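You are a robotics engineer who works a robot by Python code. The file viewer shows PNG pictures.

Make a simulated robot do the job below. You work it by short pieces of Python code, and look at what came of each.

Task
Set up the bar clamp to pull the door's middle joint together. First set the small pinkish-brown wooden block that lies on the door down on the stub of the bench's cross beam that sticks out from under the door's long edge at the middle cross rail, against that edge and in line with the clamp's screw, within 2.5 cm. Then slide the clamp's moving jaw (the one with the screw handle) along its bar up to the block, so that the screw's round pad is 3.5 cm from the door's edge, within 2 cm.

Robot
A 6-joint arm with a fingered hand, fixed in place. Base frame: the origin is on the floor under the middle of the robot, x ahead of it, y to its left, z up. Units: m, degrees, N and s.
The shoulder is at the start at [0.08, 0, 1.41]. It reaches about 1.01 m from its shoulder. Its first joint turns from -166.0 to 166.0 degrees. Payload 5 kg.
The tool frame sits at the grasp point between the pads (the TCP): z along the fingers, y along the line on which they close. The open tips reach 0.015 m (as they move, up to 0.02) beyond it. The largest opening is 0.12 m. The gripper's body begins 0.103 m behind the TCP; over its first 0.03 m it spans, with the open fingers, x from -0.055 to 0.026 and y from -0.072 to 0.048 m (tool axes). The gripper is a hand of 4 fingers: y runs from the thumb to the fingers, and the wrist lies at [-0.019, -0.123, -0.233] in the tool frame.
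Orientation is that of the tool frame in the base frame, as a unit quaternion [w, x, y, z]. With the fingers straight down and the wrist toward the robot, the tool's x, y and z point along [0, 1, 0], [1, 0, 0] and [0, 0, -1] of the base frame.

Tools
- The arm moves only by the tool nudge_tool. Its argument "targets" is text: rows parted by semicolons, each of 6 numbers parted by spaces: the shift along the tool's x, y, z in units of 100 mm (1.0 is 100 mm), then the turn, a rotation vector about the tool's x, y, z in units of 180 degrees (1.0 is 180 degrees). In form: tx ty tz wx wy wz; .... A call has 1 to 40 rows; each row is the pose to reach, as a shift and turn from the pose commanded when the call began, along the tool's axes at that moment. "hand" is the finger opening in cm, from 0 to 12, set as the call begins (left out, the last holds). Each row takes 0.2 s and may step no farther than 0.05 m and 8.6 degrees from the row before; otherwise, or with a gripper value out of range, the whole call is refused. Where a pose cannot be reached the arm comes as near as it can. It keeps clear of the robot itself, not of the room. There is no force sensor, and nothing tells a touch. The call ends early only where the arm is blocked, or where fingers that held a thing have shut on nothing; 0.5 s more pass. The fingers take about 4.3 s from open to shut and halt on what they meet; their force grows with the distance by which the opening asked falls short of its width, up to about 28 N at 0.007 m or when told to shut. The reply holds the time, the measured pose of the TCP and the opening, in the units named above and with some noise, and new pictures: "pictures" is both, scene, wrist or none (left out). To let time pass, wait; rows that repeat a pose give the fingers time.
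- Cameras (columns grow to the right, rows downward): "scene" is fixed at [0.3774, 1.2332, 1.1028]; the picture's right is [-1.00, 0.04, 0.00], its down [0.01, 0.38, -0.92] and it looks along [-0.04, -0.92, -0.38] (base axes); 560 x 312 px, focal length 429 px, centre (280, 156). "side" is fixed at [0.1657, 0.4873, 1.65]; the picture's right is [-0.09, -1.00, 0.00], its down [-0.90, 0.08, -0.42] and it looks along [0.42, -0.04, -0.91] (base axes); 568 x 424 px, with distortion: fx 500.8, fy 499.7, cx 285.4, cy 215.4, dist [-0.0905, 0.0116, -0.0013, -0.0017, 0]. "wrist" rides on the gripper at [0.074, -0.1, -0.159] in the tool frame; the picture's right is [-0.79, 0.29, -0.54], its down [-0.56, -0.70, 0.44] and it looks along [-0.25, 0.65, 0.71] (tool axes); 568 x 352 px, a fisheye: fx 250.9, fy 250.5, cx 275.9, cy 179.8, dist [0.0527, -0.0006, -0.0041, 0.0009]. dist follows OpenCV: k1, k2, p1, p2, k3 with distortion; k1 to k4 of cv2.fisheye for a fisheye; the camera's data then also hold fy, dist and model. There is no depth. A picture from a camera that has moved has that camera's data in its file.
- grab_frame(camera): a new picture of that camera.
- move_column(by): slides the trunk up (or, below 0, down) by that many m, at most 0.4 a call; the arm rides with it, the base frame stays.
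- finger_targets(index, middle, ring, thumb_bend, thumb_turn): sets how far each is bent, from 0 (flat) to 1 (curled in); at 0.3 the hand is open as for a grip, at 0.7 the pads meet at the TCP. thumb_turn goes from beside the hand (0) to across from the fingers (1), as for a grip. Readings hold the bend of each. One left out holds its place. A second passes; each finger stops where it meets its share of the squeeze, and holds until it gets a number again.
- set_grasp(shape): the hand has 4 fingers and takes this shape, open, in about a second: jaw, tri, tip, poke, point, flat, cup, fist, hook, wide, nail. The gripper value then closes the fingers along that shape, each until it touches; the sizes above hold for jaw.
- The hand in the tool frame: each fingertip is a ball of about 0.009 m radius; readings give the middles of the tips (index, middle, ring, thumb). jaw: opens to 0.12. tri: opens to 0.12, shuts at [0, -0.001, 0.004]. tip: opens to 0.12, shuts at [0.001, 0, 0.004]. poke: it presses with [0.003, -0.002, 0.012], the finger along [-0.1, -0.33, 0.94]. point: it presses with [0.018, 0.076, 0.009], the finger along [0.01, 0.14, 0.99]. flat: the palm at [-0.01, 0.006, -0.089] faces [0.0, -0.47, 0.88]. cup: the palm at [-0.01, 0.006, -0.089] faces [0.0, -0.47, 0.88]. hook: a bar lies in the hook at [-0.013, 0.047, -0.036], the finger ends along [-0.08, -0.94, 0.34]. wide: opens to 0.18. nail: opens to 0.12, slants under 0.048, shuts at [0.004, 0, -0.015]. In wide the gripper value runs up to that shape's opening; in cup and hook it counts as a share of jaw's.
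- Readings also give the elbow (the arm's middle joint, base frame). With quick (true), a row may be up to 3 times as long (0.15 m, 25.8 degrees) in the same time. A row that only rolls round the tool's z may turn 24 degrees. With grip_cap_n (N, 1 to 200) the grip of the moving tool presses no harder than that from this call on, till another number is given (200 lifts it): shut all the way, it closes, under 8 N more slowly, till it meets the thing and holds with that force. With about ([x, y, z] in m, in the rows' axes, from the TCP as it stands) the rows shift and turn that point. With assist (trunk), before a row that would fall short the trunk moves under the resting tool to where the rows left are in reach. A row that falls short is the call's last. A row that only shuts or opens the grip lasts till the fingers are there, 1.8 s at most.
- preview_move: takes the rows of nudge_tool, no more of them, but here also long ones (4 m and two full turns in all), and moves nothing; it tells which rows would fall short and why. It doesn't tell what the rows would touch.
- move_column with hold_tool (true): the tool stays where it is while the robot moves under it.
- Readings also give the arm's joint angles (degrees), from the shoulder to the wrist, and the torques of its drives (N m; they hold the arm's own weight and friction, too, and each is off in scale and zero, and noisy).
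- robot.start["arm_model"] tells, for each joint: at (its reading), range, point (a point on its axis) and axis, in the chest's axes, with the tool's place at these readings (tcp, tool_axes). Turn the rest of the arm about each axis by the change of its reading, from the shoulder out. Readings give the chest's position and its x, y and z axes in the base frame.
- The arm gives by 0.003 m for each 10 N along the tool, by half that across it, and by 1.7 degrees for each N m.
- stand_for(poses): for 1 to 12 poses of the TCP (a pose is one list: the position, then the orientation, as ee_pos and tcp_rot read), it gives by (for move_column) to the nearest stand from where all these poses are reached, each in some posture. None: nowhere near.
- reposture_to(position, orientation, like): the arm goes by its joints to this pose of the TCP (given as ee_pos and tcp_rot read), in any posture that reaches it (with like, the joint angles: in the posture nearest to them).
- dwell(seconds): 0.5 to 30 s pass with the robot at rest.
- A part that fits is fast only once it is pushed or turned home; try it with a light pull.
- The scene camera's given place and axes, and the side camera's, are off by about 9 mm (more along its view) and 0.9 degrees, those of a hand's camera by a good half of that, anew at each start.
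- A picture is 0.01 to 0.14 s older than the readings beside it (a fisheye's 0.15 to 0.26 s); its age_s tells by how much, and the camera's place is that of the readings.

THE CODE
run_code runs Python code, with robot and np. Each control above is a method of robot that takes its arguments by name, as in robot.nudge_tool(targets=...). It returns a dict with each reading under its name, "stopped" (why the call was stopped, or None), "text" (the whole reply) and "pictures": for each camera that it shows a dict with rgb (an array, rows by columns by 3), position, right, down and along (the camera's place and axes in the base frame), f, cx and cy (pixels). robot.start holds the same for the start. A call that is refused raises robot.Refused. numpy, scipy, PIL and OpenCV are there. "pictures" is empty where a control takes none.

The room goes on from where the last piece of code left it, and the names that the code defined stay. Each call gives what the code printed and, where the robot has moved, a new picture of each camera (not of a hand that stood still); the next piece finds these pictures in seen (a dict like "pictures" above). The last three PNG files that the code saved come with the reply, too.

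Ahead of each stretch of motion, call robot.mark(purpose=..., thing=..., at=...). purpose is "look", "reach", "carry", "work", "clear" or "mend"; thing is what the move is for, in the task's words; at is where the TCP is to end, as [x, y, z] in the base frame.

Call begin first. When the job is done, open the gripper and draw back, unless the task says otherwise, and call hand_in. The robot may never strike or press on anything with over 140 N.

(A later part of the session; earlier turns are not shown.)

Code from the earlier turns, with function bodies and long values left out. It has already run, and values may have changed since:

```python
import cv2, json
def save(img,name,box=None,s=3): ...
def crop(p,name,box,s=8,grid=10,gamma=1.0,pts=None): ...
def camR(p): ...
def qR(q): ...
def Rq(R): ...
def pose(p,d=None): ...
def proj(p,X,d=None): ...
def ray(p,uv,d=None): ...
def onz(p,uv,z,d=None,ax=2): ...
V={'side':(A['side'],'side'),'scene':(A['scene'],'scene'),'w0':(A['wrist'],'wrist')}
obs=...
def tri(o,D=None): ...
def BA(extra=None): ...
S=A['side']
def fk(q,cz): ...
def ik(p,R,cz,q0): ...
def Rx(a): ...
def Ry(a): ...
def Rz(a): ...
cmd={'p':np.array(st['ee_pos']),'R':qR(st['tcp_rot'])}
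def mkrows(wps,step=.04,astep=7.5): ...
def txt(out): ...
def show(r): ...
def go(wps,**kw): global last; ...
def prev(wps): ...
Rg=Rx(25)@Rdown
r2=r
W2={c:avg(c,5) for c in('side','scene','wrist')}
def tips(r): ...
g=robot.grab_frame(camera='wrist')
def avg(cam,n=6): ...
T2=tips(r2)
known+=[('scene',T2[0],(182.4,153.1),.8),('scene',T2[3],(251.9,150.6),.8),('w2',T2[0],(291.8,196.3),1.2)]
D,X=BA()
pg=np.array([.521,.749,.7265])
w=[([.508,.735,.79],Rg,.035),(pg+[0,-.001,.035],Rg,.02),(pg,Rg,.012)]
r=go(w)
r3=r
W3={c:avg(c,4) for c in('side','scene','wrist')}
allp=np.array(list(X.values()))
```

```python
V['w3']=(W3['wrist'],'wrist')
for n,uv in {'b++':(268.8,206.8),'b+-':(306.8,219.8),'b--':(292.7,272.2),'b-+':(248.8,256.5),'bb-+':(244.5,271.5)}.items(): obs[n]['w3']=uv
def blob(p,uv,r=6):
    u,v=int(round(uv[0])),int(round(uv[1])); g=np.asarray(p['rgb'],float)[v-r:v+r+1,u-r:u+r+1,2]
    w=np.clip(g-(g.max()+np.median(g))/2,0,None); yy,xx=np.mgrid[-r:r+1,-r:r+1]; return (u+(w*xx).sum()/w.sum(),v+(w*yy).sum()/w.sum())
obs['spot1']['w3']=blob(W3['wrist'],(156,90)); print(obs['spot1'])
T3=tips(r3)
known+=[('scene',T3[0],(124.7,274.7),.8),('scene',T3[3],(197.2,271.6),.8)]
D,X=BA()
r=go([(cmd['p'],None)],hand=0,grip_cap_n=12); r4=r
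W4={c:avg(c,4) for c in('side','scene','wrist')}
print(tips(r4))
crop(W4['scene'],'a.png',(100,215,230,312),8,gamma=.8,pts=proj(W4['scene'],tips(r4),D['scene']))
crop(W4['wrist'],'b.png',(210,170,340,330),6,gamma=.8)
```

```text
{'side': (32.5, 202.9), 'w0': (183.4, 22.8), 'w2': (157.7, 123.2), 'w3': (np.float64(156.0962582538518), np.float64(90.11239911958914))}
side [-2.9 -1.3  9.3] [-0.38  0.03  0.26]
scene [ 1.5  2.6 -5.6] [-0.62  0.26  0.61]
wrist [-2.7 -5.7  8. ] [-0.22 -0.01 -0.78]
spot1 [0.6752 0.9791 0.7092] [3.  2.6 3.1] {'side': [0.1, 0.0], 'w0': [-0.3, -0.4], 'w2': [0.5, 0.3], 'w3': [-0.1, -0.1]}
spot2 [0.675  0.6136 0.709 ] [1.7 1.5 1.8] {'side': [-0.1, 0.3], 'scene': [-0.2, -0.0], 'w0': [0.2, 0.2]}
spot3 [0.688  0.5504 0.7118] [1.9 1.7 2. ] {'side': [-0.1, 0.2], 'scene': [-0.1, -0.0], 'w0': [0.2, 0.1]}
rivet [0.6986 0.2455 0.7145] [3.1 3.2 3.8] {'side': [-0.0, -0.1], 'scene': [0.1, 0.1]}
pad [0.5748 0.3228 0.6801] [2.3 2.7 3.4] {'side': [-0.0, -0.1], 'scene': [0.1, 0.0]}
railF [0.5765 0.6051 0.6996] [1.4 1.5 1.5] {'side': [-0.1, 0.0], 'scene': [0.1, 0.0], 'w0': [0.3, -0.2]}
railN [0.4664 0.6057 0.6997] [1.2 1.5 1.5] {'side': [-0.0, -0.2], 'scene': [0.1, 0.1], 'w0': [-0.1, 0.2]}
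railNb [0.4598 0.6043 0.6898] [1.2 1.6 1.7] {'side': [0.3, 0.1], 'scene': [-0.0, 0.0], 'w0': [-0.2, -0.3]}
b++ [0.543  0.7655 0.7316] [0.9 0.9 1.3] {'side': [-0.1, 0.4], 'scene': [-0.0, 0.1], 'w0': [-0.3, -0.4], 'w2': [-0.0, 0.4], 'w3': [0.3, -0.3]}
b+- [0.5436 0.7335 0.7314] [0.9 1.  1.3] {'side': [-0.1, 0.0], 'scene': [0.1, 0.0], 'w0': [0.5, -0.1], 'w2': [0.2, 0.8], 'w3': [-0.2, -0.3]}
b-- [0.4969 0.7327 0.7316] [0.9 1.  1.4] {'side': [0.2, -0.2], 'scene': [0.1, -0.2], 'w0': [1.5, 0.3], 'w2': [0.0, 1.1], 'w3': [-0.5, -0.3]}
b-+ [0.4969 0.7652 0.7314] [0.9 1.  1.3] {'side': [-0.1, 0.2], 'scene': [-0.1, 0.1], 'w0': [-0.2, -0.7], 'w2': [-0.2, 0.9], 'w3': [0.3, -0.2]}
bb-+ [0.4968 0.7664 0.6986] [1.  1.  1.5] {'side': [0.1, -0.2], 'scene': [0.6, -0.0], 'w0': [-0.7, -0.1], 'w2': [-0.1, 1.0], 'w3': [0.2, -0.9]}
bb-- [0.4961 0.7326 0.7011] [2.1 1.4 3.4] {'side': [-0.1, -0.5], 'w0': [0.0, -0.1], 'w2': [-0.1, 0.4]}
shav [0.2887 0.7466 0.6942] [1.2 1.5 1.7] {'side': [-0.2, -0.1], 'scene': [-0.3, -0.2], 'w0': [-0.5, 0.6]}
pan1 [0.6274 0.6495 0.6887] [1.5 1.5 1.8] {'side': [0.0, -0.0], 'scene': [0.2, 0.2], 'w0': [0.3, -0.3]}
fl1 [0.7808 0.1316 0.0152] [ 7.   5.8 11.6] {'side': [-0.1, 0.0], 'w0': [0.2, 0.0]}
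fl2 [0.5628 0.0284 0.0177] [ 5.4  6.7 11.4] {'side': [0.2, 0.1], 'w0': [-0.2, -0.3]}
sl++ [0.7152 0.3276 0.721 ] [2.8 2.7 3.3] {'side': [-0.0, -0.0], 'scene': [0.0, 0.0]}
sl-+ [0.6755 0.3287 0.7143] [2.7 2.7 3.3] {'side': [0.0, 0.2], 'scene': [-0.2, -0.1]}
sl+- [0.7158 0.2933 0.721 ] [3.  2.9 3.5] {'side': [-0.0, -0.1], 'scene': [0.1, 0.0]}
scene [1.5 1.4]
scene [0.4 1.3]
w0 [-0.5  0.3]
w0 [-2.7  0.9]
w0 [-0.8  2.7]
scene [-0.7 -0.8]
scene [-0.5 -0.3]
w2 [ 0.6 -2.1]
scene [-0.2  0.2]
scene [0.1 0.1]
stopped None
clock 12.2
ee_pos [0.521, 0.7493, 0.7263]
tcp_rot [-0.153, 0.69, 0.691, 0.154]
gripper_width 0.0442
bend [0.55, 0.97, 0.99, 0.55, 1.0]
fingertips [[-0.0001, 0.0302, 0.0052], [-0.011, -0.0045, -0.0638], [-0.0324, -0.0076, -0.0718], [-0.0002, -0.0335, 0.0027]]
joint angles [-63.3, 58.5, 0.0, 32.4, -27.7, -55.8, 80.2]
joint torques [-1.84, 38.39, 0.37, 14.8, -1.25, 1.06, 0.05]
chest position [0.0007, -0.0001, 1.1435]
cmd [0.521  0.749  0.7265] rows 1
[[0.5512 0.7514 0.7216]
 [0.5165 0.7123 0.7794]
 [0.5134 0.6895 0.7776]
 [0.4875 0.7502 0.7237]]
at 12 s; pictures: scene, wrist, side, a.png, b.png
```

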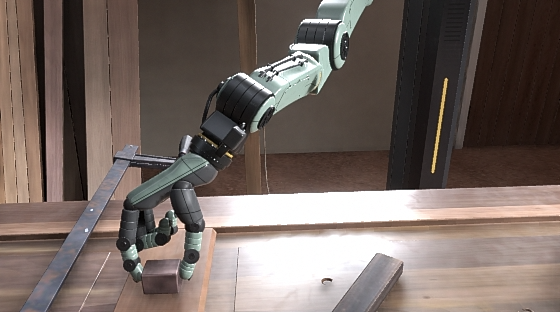

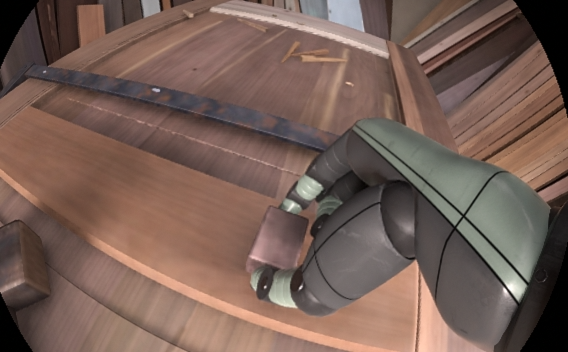

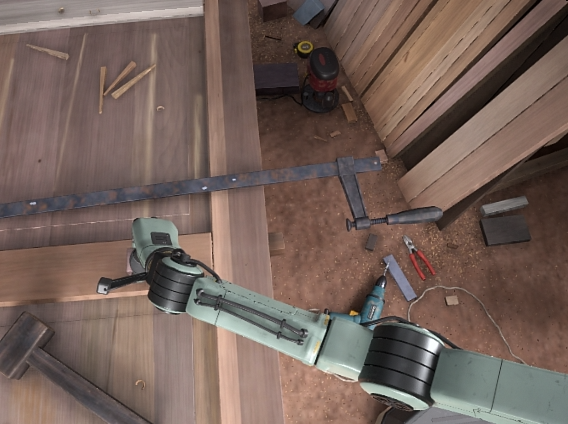

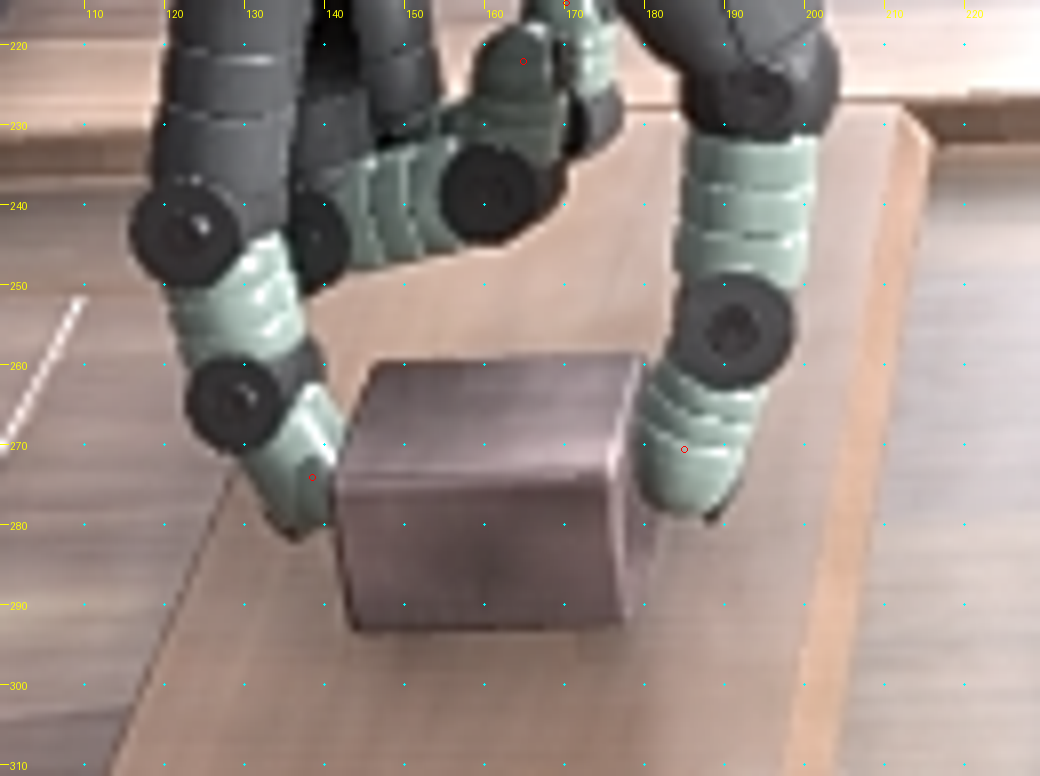

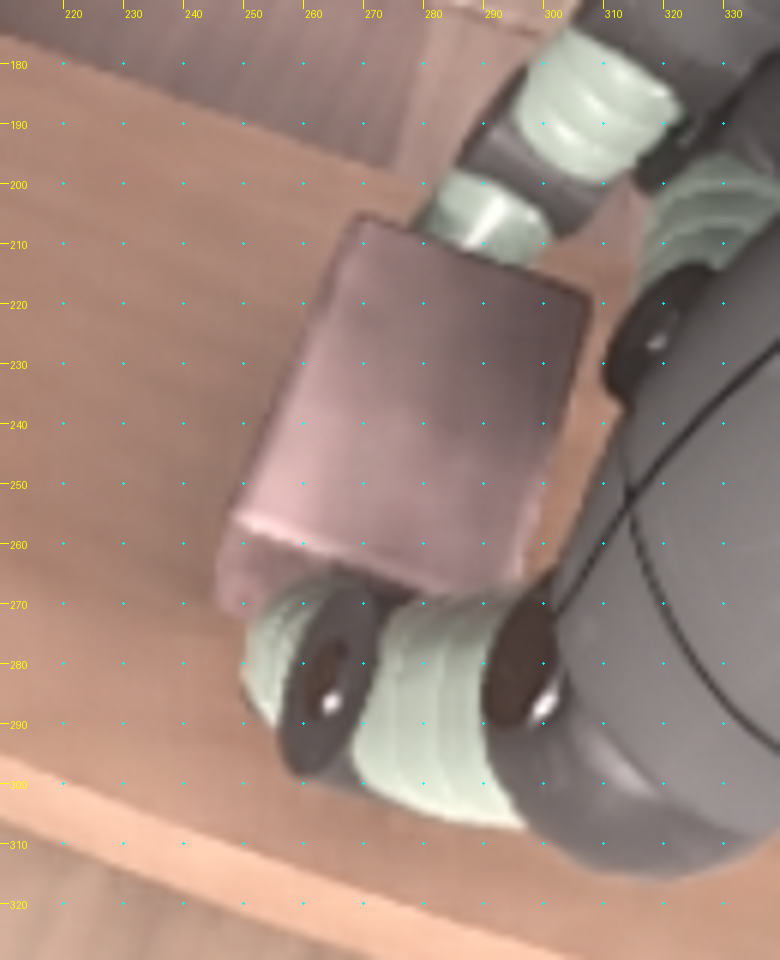

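```python
robot.mark(purpose='carry',thing='small pinkish-brown wooden block',at=[.566,.471,.686])
w=[(pg+[0,-.002,.022],Rg,.011),([.525,.72,.772],Rg,.025),([.557,.49,.772],Rg,.04),([.563,.448,.755],Rg,.02)]
prev(w)
r=go(w); r5=r
W5={c:avg(c,5) for c in('side','scene','wrist')}
crop(W5['wrist'],'b.png',(170,170,370,352),6,gamma=.7)
crop(W5['scene'],'a.png',(110,110,240,210),8,gamma=.8,pts=proj(W5['scene'],tips(r5),D['scene']))
```

```text
every row is in reach
fingertips at the last pose, as now bent (base frame): [[0.593, 0.45, 0.75], [0.559, 0.411, 0.807], [0.555, 0.387, 0.806], [0.529, 0.449, 0.752]]
stopped None
clock 15.5
ee_pos [0.5635, 0.4471, 0.7543]
tcp_rot [-0.154, 0.689, 0.691, 0.154]
gripper_width 0.0441
bend [0.55, 1.0, 1.0, 0.55, 1.0]
fingertips [[-0.0001, 0.0302, 0.0052], [-0.0112, -0.0034, -0.0683], [-0.034, -0.0048, -0.0779], [-0.0008, -0.0329, 0.0023]]
joint angles [-42.4, 22.9, 0.0, 104.2, -8.9, -84.2, 48.2]
joint torques [-1.9, 24.08, 0.25, 13.61, -0.47, 1.4, 0.02]
chest position [0.0006, -0.0002, 1.1435]
cmd [0.563 0.448 0.755] rows 14
at 16 s; pictures: scene, wrist, side, b.png, a.png
```

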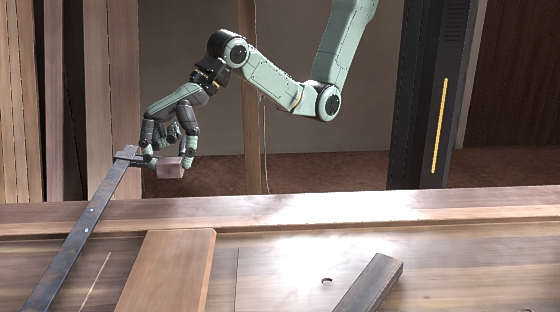

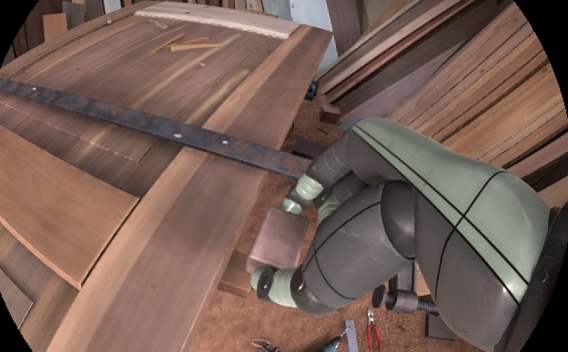

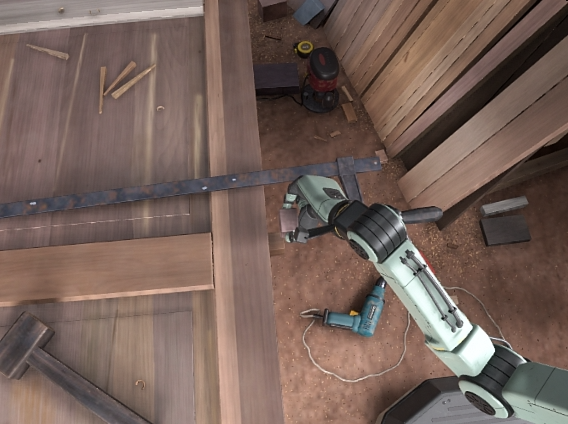

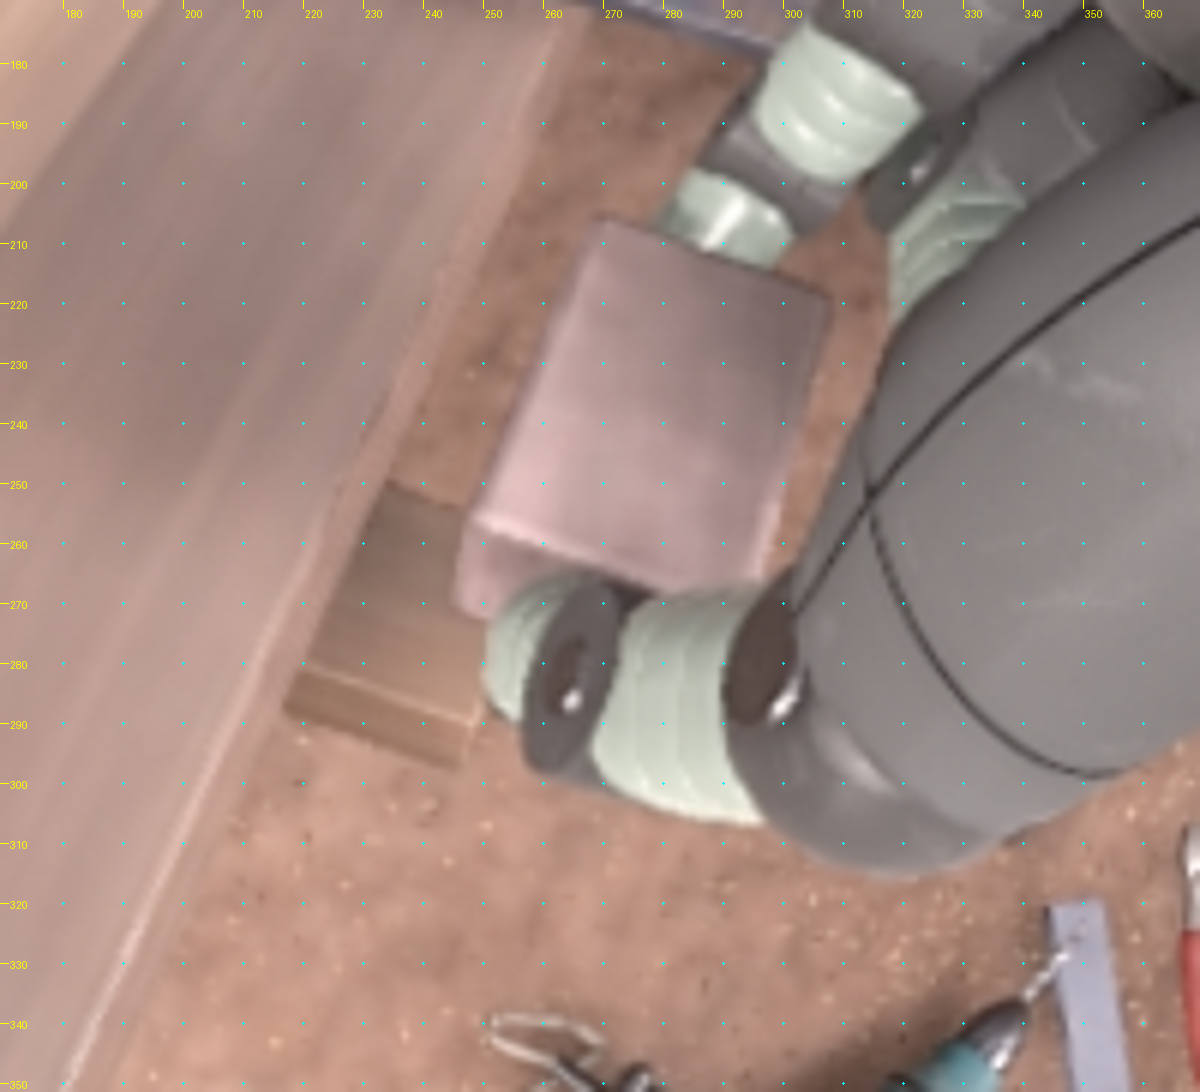

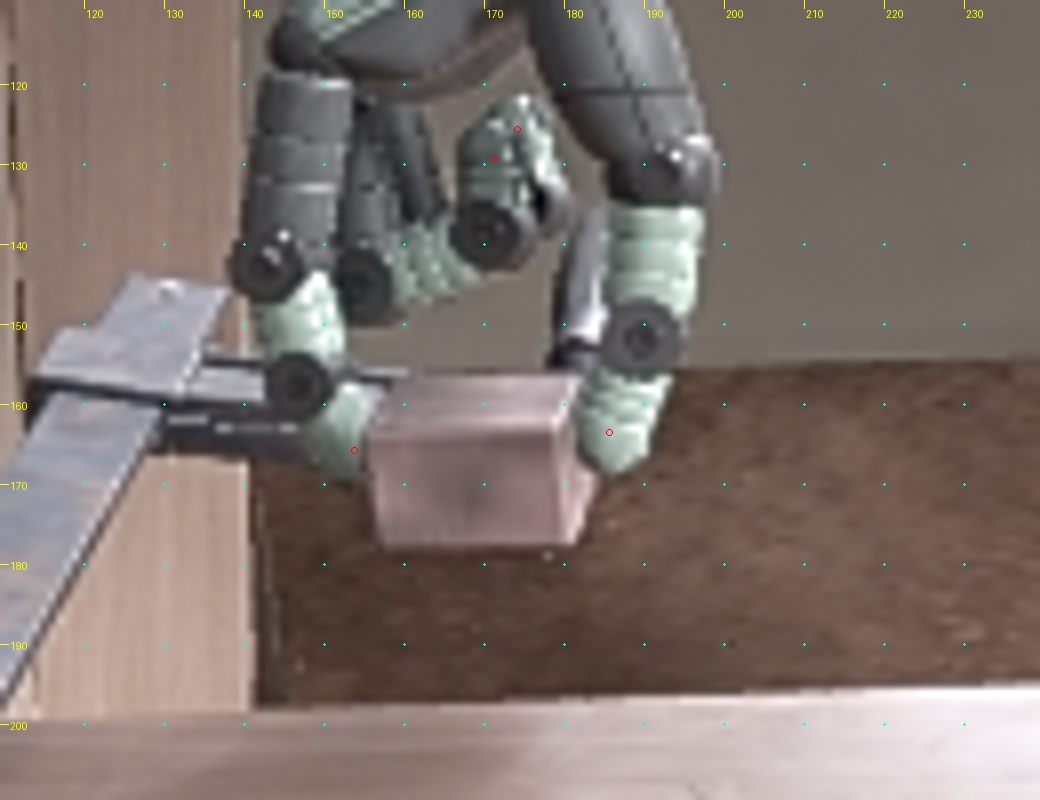

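```python
allp=np.array(list(X.values()))
crop(W5['wrist'],'a.png',(200,235,275,310),14,gamma=.9,grid=5)
crop(W5['wrist'],'b.png',(355,245,455,325),11,gamma=.6,pts=proj(W5['wrist'],allp,D['wrist']))
crop(W5['wrist'],'c.png',(60,120,240,300),6,gamma=.9,pts=proj(W5['wrist'],allp,D['wrist']))
for n,uv in(('spot1',(34,89)),('spot2',(178,135)),('spot3',(225,143))): print(n,blob(W5['wrist'],uv),proj(W5['wrist'],X[n],D['wrist']))
```

```text
spot1 (np.float64(33.908002991772626), np.float64(88.36761406133134)) [[33.6839 87.5258]]
spot2 (np.float64(177.30392749244712), np.float64(135.17462235649546)) [[177.0589 135.0633]]
spot3 (np.float64(224.4972758791481), np.float64(141.6617137196632)) [[224.7993 141.8075]]
at 16 s; pictures: a.png, b.png, c.png
```

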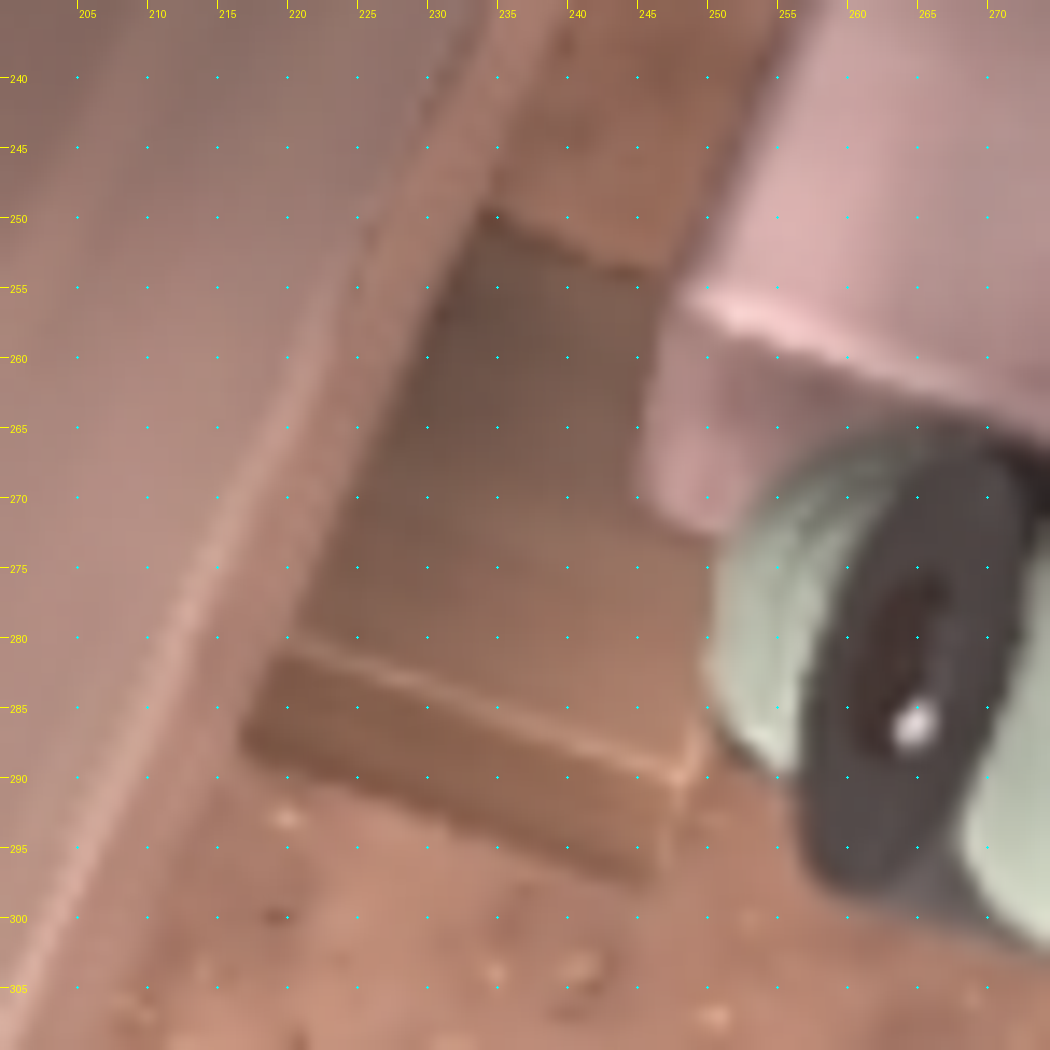

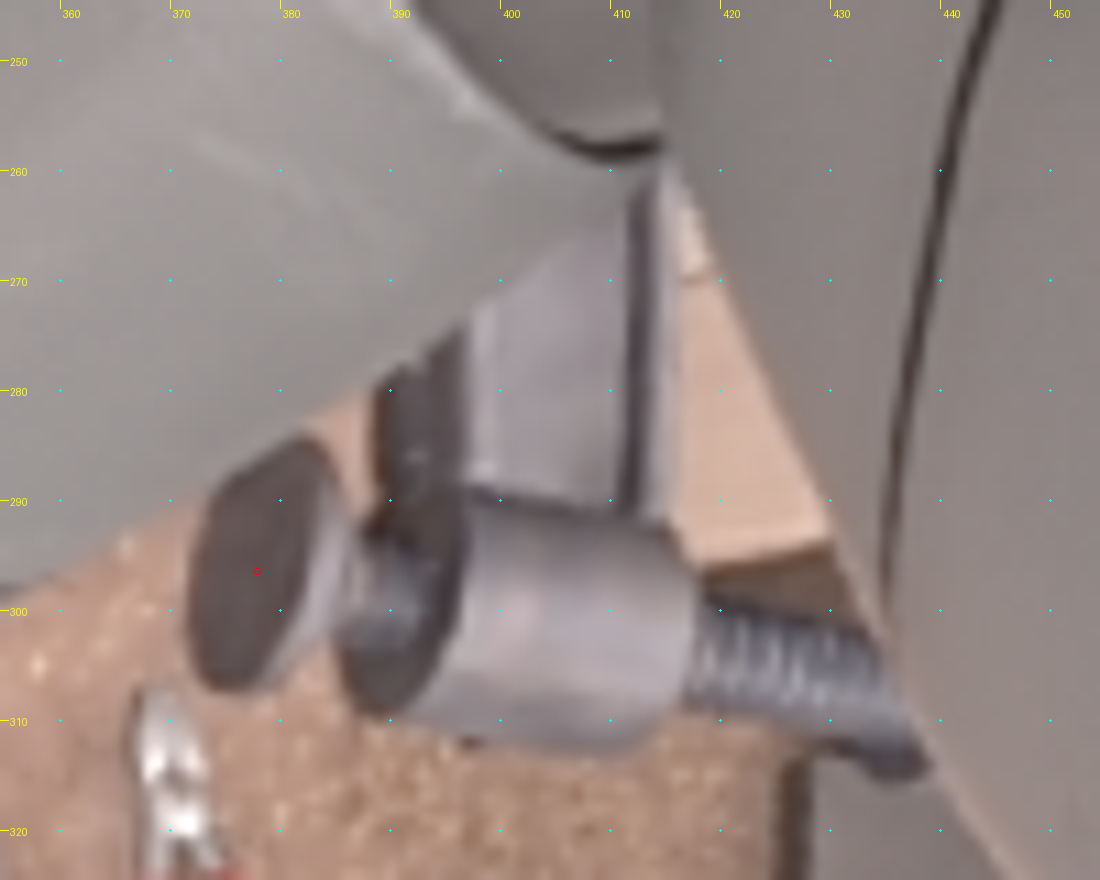

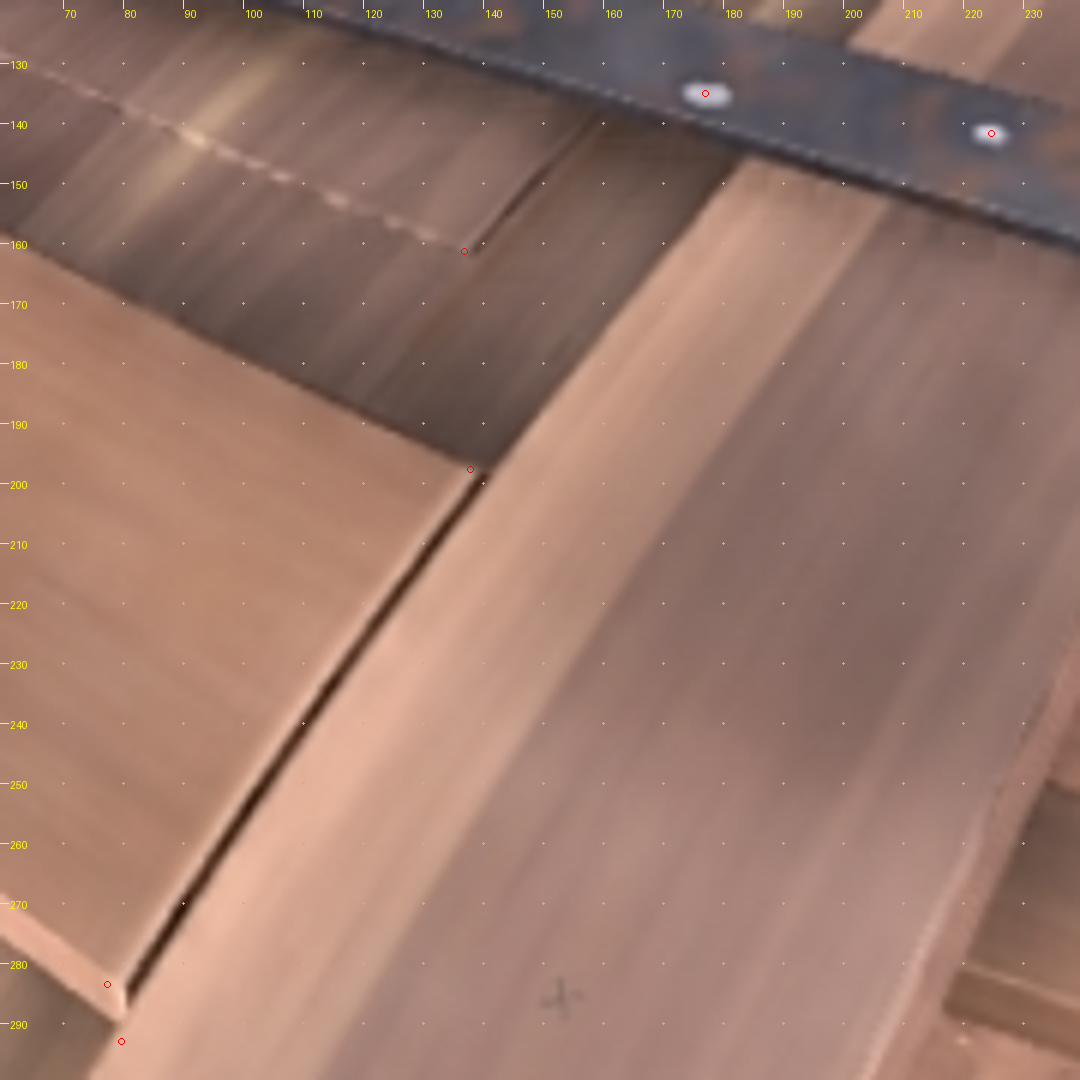

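```python
V['w5']=(W5['wrist'],'wrist')
for n,uv in {'spot1':(33.9,88.4),'spot2':(177.3,135.2),'spot3':(224.5,141.7),'pad':(377.4,295.8),'railF':(138.3,197.6),'railN':(78.3,284),'pan1':(137.5,162)}.items(): obs[n]['w5']=uv
obs['stubNO']={'side':(283.9,248),'w5':(248.2,290)}
obs['stubNI']={'side':(269.1,249.2),'w5':(219.7,280.2)}
obs['stubFI']={'side':(267.6,232.3),'w5':(233.8,249.3)}
obs['knot']={'side':(245.7,264.3),'w5':(153,285.5)}
D,X=BA()
w5=W5['wrist']
zt=X['railF'][2]
for uv in[(202.5,300),(213.3,277),(222.7,258),(182.5,346)]: print('top',onz(w5,uv,zt-.0005,D['wrist']))
for uv in [(263.3,188),(267.2,230),(269.8,260),(273,295)]: print('edge side',onz(S,uv,zt,D['side']))
for z in(.67,.665,.66,.655,.65):
    print(z,'bottom',[onz(w5,uv,z,D['wrist'])[:2] for uv in[(233.8,249.3),(219.7,280.2),(248.2,290)]],'side',[onz(S,uv,z,D['side'])[:2] for uv in[(267.6,232.3),(269.1,249.2),(283.9,248)]])
crop(W5['side'],'a.png',(255,190,325,270),12,gamma=.8,grid=5,pts=proj(S,tips(r5),D['side']))
```

```text
side [-3.6 -2.  10. ] [-0.4   0.03  0.21]
scene [ 2.2  2.1 -5.5] [-0.66  0.19  0.6 ]
wrist [-2.7 -5.9  7.4] [-0.24 -0.03 -0.73]
spot1 [0.6751 0.9793 0.7092] [1.7 1.9 1.9] {'side': [0.0, -0.1], 'w0': [-0.4, -0.3], 'w2': [0.5, 0.5], 'w3': [-0.1, 0.1], 'w5': [-0.1, -0.5]}
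spot2 [0.6752 0.6139 0.7089] [1.1 1.1 1.4] {'side': [0.0, 0.2], 'scene': [-0.2, -0.0], 'w0': [0.2, 0.1], 'w5': [-0.1, -0.0]}
spot3 [0.688  0.551  0.7119] [1.3 1.  1.5] {'side': [-0.1, 0.2], 'scene': [-0.1, -0.0], 'w0': [0.1, -0.0], 'w5': [0.1, 0.0]}
rivet [0.699  0.2462 0.7145] [2.3 2.2 3.3] {'side': [-0.0, -0.1], 'scene': [0.1, 0.1]}
pad [0.5751 0.3234 0.6801] [1.6 1.6 2.9] {'side': [0.0, 0.0], 'scene': [0.1, 0.0], 'w5': [0.0, -0.0]}
railF [0.5768 0.6054 0.6995] [1.  1.1 1.3] {'side': [0.0, -0.0], 'scene': [-0.1, 0.1], 'w0': [0.2, -0.2], 'w5': [-0.0, 0.1]}
railN [0.4664 0.6056 0.6996] [0.9 1.1 1.2] {'side': [0.2, -0.1], 'scene': [0.2, 0.1], 'w0': [-0.0, 0.3], 'w5': [-0.1, -0.2]}
railNb [0.4599 0.6046 0.6899] [1.1 1.4 1.6] {'side': [0.3, 0.2], 'scene': [-0.0, 0.0], 'w0': [-0.2, -0.4]}
b++ [0.5429 0.7657 0.7318] [0.9 0.9 1.2] {'side': [-0.0, 0.4], 'scene': [-0.0, 0.1], 'w0': [-0.3, -0.4], 'w2': [0.0, 0.4], 'w3': [0.2, -0.3]}
b+- [0.5435 0.7336 0.7315] [0.9 0.9 1.2] {'side': [0.0, 0.1], 'scene': [0.1, -0.0], 'w0': [0.5, -0.0], 'w2': [0.3, 0.7], 'w3': [-0.3, -0.4]}
b-- [0.4967 0.7329 0.7318] [0.9 0.9 1.3] {'side': [0.2, -0.1], 'scene': [0.2, -0.3], 'w0': [1.5, 0.4], 'w2': [0.1, 1.1], 'w3': [-0.6, -0.5]}
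b-+ [0.4968 0.7654 0.7315] [0.8 0.9 1.2] {'side': [-0.1, 0.3], 'scene': [-0.0, 0.1], 'w0': [-0.2, -0.6], 'w2': [-0.1, 0.9], 'w3': [0.2, -0.3]}
bb-+ [0.4967 0.7666 0.6988] [1.  1.  1.3] {'side': [0.1, -0.1], 'scene': [0.6, -0.0], 'w0': [-0.8, -0.1], 'w2': [-0.0, 0.9], 'w3': [0.1, -1.1]}
bb-- [0.4959 0.7329 0.7014] [2.  1.3 3.3] {'side': [-0.1, -0.4], 'w0': [0.0, -0.1], 'w2': [-0.0, 0.3]}
shav [0.2887 0.7468 0.6944] [1.1 1.3 1.6] {'side': [-0.3, -0.0], 'scene': [-0.4, -0.2], 'w0': [-0.3, 0.6]}
pan1 [0.6276 0.6495 0.6881] [1.1 1.1 1.5] {'side': [0.3, 0.0], 'scene': [0.2, 0.4], 'w0': [0.3, -0.1], 'w5': [-0.1, -0.2]}
fl1 [0.7814 0.1317 0.0137] [ 6.6  5.  11.7] {'side': [-0.0, 0.1], 'w0': [0.2, -0.1]}
fl2 [0.5636 0.0282 0.0158] [ 4.8  5.6 11. ] {'side': [0.2, 0.2], 'w0': [-0.1, -0.5]}
sl++ [0.7155 0.3284 0.721 ] [2.1 2.  2.9] {'side': [-0.0, -0.0], 'scene': [0.0, 0.0]}
sl-+ [0.6758 0.3294 0.7144] [2.1 1.9 2.9] {'side': [0.0, 0.3], 'scene': [-0.2, -0.1]}
sl+- [0.7161 0.294  0.721 ] [2.2 2.1 3. ] {'side': [-0.0, -0.1], 'scene': [0.1, 0.0]}
stubNO [0.5451 0.4587 0.6554] [ 4.1  1.1 13.9] {'side': [-0.5, -0.2], 'w5': [0.1, 0.2]}
stubNI [0.5399 0.4893 0.6695] [2.6 1.5 8.5] {'side': [-0.1, -0.1], 'w5': [0.0, 0.1]}
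stubFI [0.5777 0.489  0.6707] [ 4.4  1.6 10.6] {'side': [-0.0, -0.2], 'w5': [-0.0, 0.1]}
knot [0.5017 0.5383 0.6987] [1.2 1.7 4.2] {'side': [-0.2, -0.3], 'w5': [0.0, 0.2]}
scene [1.7 1.3]
scene [0.5 1.2]
w0 [-0.5  0.4]
w0 [-2.6  0.9]
w0 [-0.8  2.7]
scene [-0.8 -0.8]
scene [-0.5 -0.3]
w2 [ 0.7 -2.1]
scene [-0.3  0.1]
scene [0.  0.1]
top [0.5092 0.4917 0.699 ]
top [0.5328 0.4916 0.699 ]
top [0.5536 0.4912 0.699 ]
top [0.4654 0.4909 0.699 ]
edge side [0.6677 0.4899 0.6995]
edge side [0.5704 0.4895 0.6995]
edge side [0.5052 0.4896 0.6995]
edge side [0.4331 0.4894 0.6995]
0.67 bottom [array([0.5781, 0.4891]), array([0.5399, 0.4892]), array([0.5413, 0.4585])] side [array([0.5775, 0.489 ]), array([0.5394, 0.489 ]), array([0.5391, 0.4583])]
0.665 bottom [array([0.5802, 0.4899]), array([0.5412, 0.49  ]), array([0.5426, 0.4586])] side [array([0.5796, 0.489 ]), array([0.5413, 0.489 ]), array([0.541 , 0.4581])]
0.66 bottom [array([0.5822, 0.4906]), array([0.5425, 0.4907]), array([0.5439, 0.4588])] side [array([0.5817, 0.489 ]), array([0.5432, 0.489 ]), array([0.5429, 0.4579])]
0.655 bottom [array([0.5843, 0.4913]), array([0.5438, 0.4914]), array([0.5453, 0.4589])] side [array([0.5838, 0.489 ]), array([0.5451, 0.489 ]), array([0.5448, 0.4578])]
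0.65 bottom [array([0.5863, 0.492 ]), array([0.5451, 0.4921]), array([0.5466, 0.459 ])] side [array([0.5859, 0.489 ]), array([0.5469, 0.489 ]), array([0.5467, 0.4576])]
at 16 s; pictures: a.png
```

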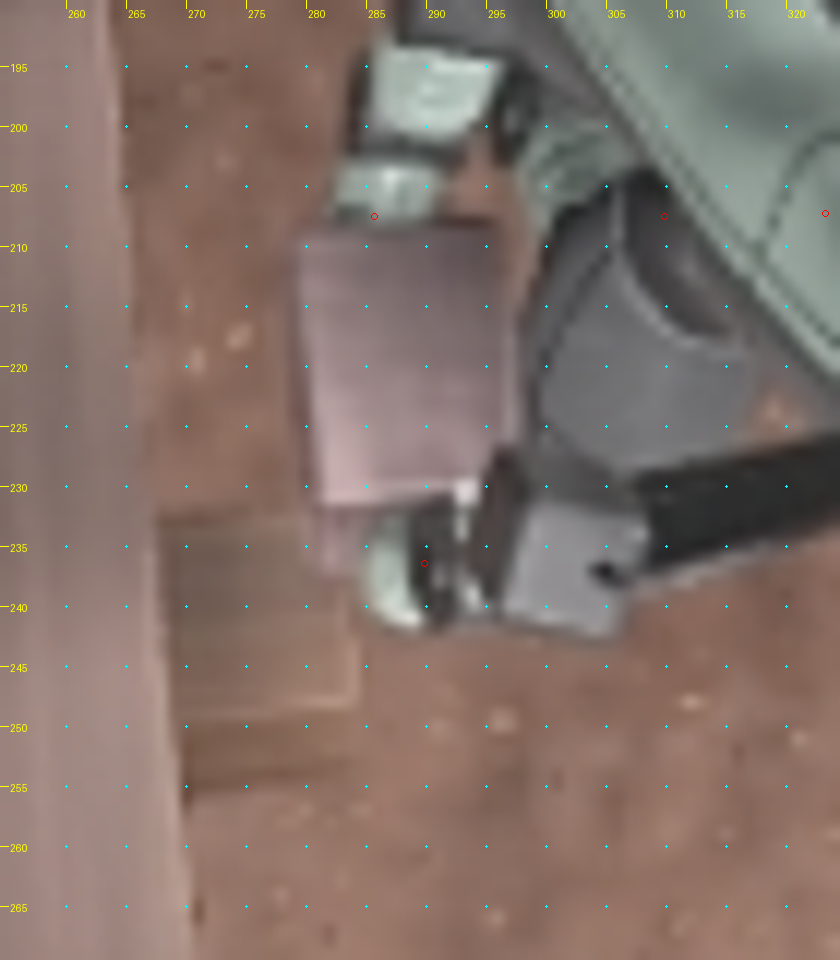

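```python
print([onz(S,uv,.760,D['side']) for uv in[(278.7,209),(280.2,231),(296,208),(297.5,226)]],r5['ee_pos'])
robot.mark(purpose='carry',thing='small pinkish-brown wooden block',at=[.568,.472,.689])
w=[([.567,.466,.732],Rg,.015),([.568,.4695,.696],Rg,.010)]
r=go(w); r6=r
W6={c:avg(c,5) for c in('side','scene','wrist')}
crop(W6['wrist'],'b.png',(190,180,330,330),7,gamma=.7)
crop(W6['side'],'a.png',(245,200,315,280),12,gamma=.8,grid=5)
```

```text
[array([0.5869, 0.4636, 0.76  ]), array([0.5404, 0.465 , 0.76  ]), array([0.5859, 0.4299, 0.76  ]), array([0.5475, 0.431 , 0.76  ])] [0.5635, 0.4471, 0.7543]
stopped None
clock 17.1
ee_pos [0.5673, 0.4694, 0.6938]
tcp_rot [-0.154, 0.689, 0.691, 0.153]
gripper_width 0.0441
bend [0.55, 1.0, 1.0, 0.55, 1.0]
fingertips [[-0.0001, 0.0302, 0.0052], [-0.0112, -0.0034, -0.0683], [-0.034, -0.0048, -0.0779], [-0.0008, -0.0329, 0.0023]]
joint angles [-44.0, 21.9, 0.0, 94.9, -10.4, -74.3, 51.4]
joint torques [-1.76, 25.32, 0.4, 14.3, -0.51, 1.47, 0.08]
chest position [0.0006, -0.0003, 1.1435]
cmd [0.568  0.4695 0.696 ] rows 6
at 17 s; pictures: scene, wrist, side, b.png, a.png
```

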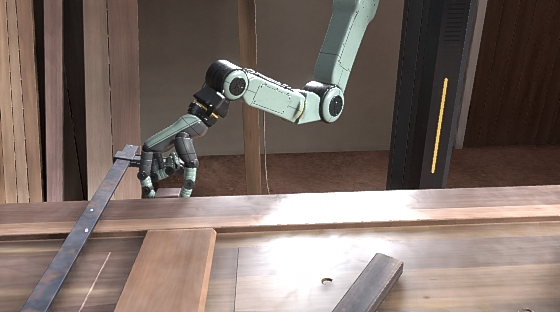

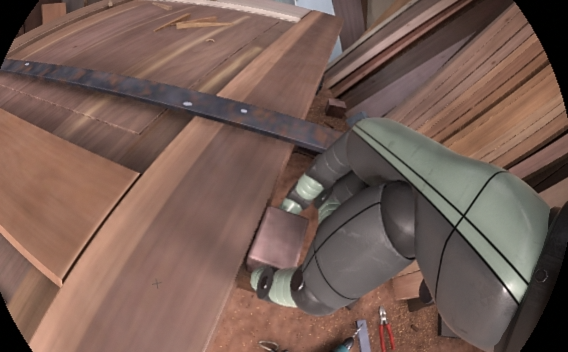

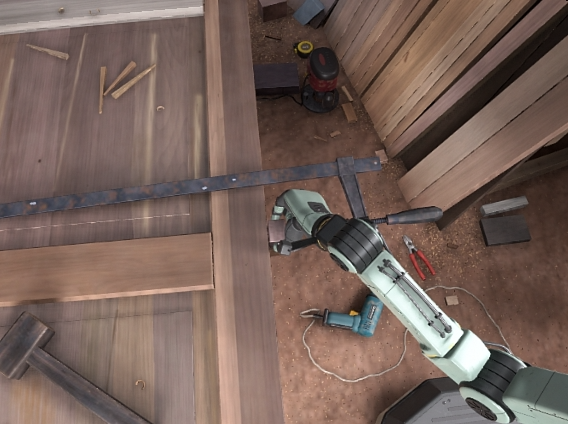

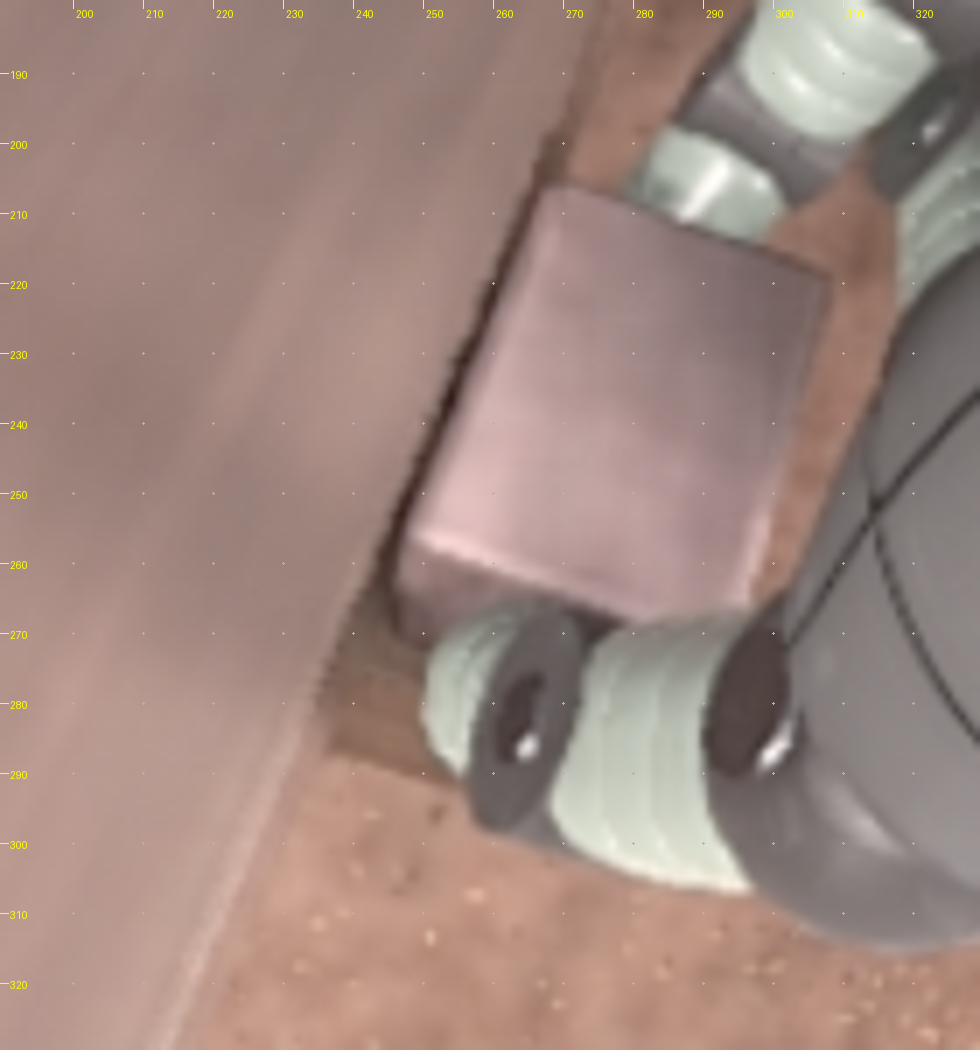

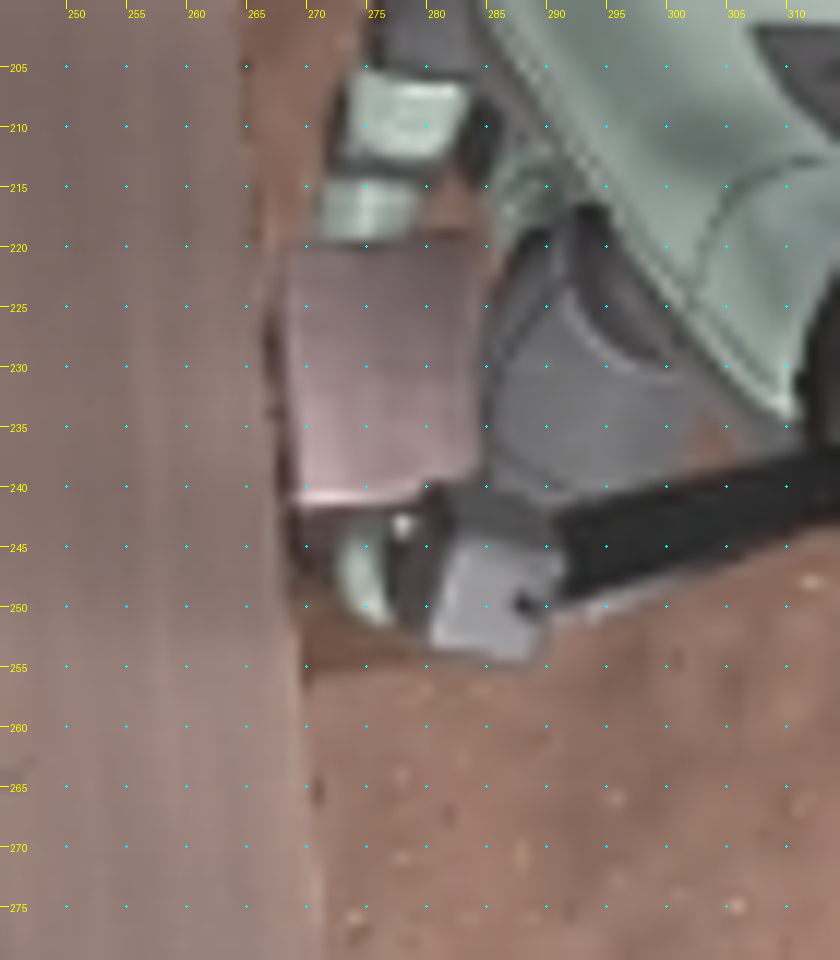

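```python
w6=W6['wrist']
q=dict(w6); q['rgb']=np.clip((w6['rgb']-20)*2.4,0,255)
pts=[]
for z in(.67,.66,.65):
    pts+=[proj(w6,onz(w5,(226,282.4),z,D['wrist']),D['wrist'])[0]]
print(pts)
crop(q,'a.png',(225,255,265,300),20,gamma=1,grid=5,pts=pts)
for n,uv in(('spot1',(27,64)),('spot2',(187,103)),('spot3',(244,111))): print(n,blob(w6,uv,8),proj(w6,X[n],D['wrist']))
print(proj(w6,X['knot'],D['wrist']))
crop(w6,'b.png',(140,265,180,300),15,grid=5,pts=proj(w6,X['knot'],D['wrist']))
```

```text
[array([249.1537, 276.8064]), array([248.0376, 277.0801]), array([247.0218, 277.3283])]
spot1 (np.float64(26.552581261950287), np.float64(63.65697896749522)) [[27.1948 63.3867]]
spot2 (np.float64(187.10205264988983), np.float64(103.3425721906529)) [[187.0011 103.3187]]
spot3 (np.float64(243.57066309444073), np.float64(110.49665103817817)) [[243.3182 110.3523]]
[[155.8796 281.1553]]
at 17 s; pictures: a.png, b.png
```

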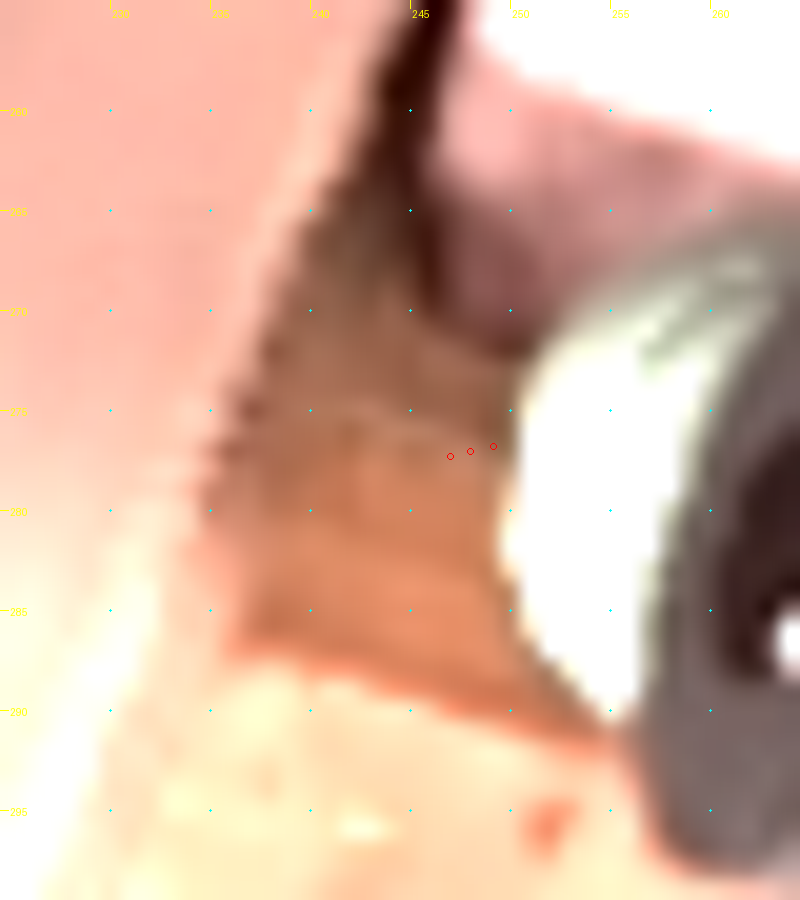

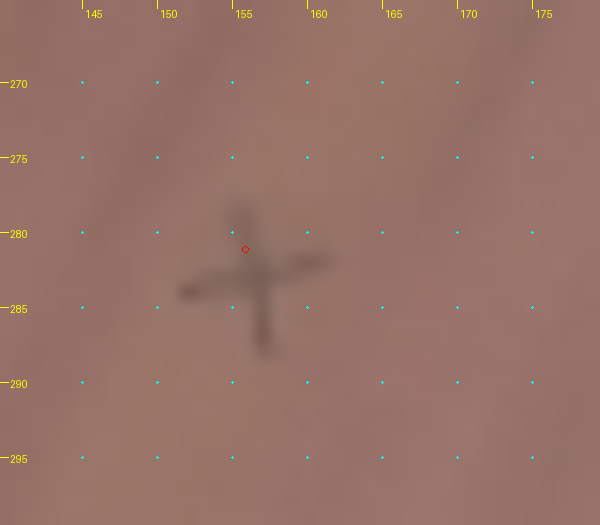

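```python
cmd['p']=np.array(r6['ee_pos'])
r=go([(cmd['p']+[0,.0018,-.0065],None,.003)]); r7=r
W7={c:avg(c,5) for c in('side','scene','wrist')}
crop(W7['wrist'],'b.png',(190,180,330,330),7,gamma=.7)
def shift(a,b,box):
    f=lambda p:cv2.cvtColor(np.asarray(p['rgb'],np.float32)[box[1]:box[3],box[0]:box[2]],cv2.COLOR_RGB2GRAY)
    M=np.eye(2,3,dtype=np.float32)
    cc,M=cv2.findTransformECC(f(a),f(b),M,cv2.MOTION_TRANSLATION); return M[:,2],round(cc,3)
print('block',shift(W6['wrist'],W7['wrist'],(250,245,280,266)),'finger',shift(W6['wrist'],W7['wrist'],(280,195,305,222)),'knot',shift(W6['wrist'],W7['wrist'],(140,268,175,298)))
```

```text
stopped None
clock 18.0
ee_pos [0.5684, 0.4696, 0.6901]
tcp_rot [-0.154, 0.689, 0.691, 0.154]
gripper_width 0.0442
bend [0.55, 1.0, 1.0, 0.55, 1.0]
fingertips [[-0.0001, 0.0302, 0.0052], [-0.0112, -0.0034, -0.0683], [-0.034, -0.0048, -0.0779], [-0.0008, -0.0329, 0.0023]]
joint angles [-44.1, 21.7, 0.0, 94.2, -10.4, -73.4, 51.6]
joint torques [-2.32, 23.42, 0.35, 12.83, -0.55, 1.21, 0.04]
chest position [0.0004, -0.0005, 1.1435]
cmd [0.5673 0.4712 0.6873] rows 3
block (array([ 0.6822, -0.1766], dtype=float32), 0.96) finger (array([0.0265, 0.0296], dtype=float32), 0.999) knot (array([34.328 ,  1.9791], dtype=float32), 0.956)
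at 18 s; pictures: scene, wrist, side, b.png
```

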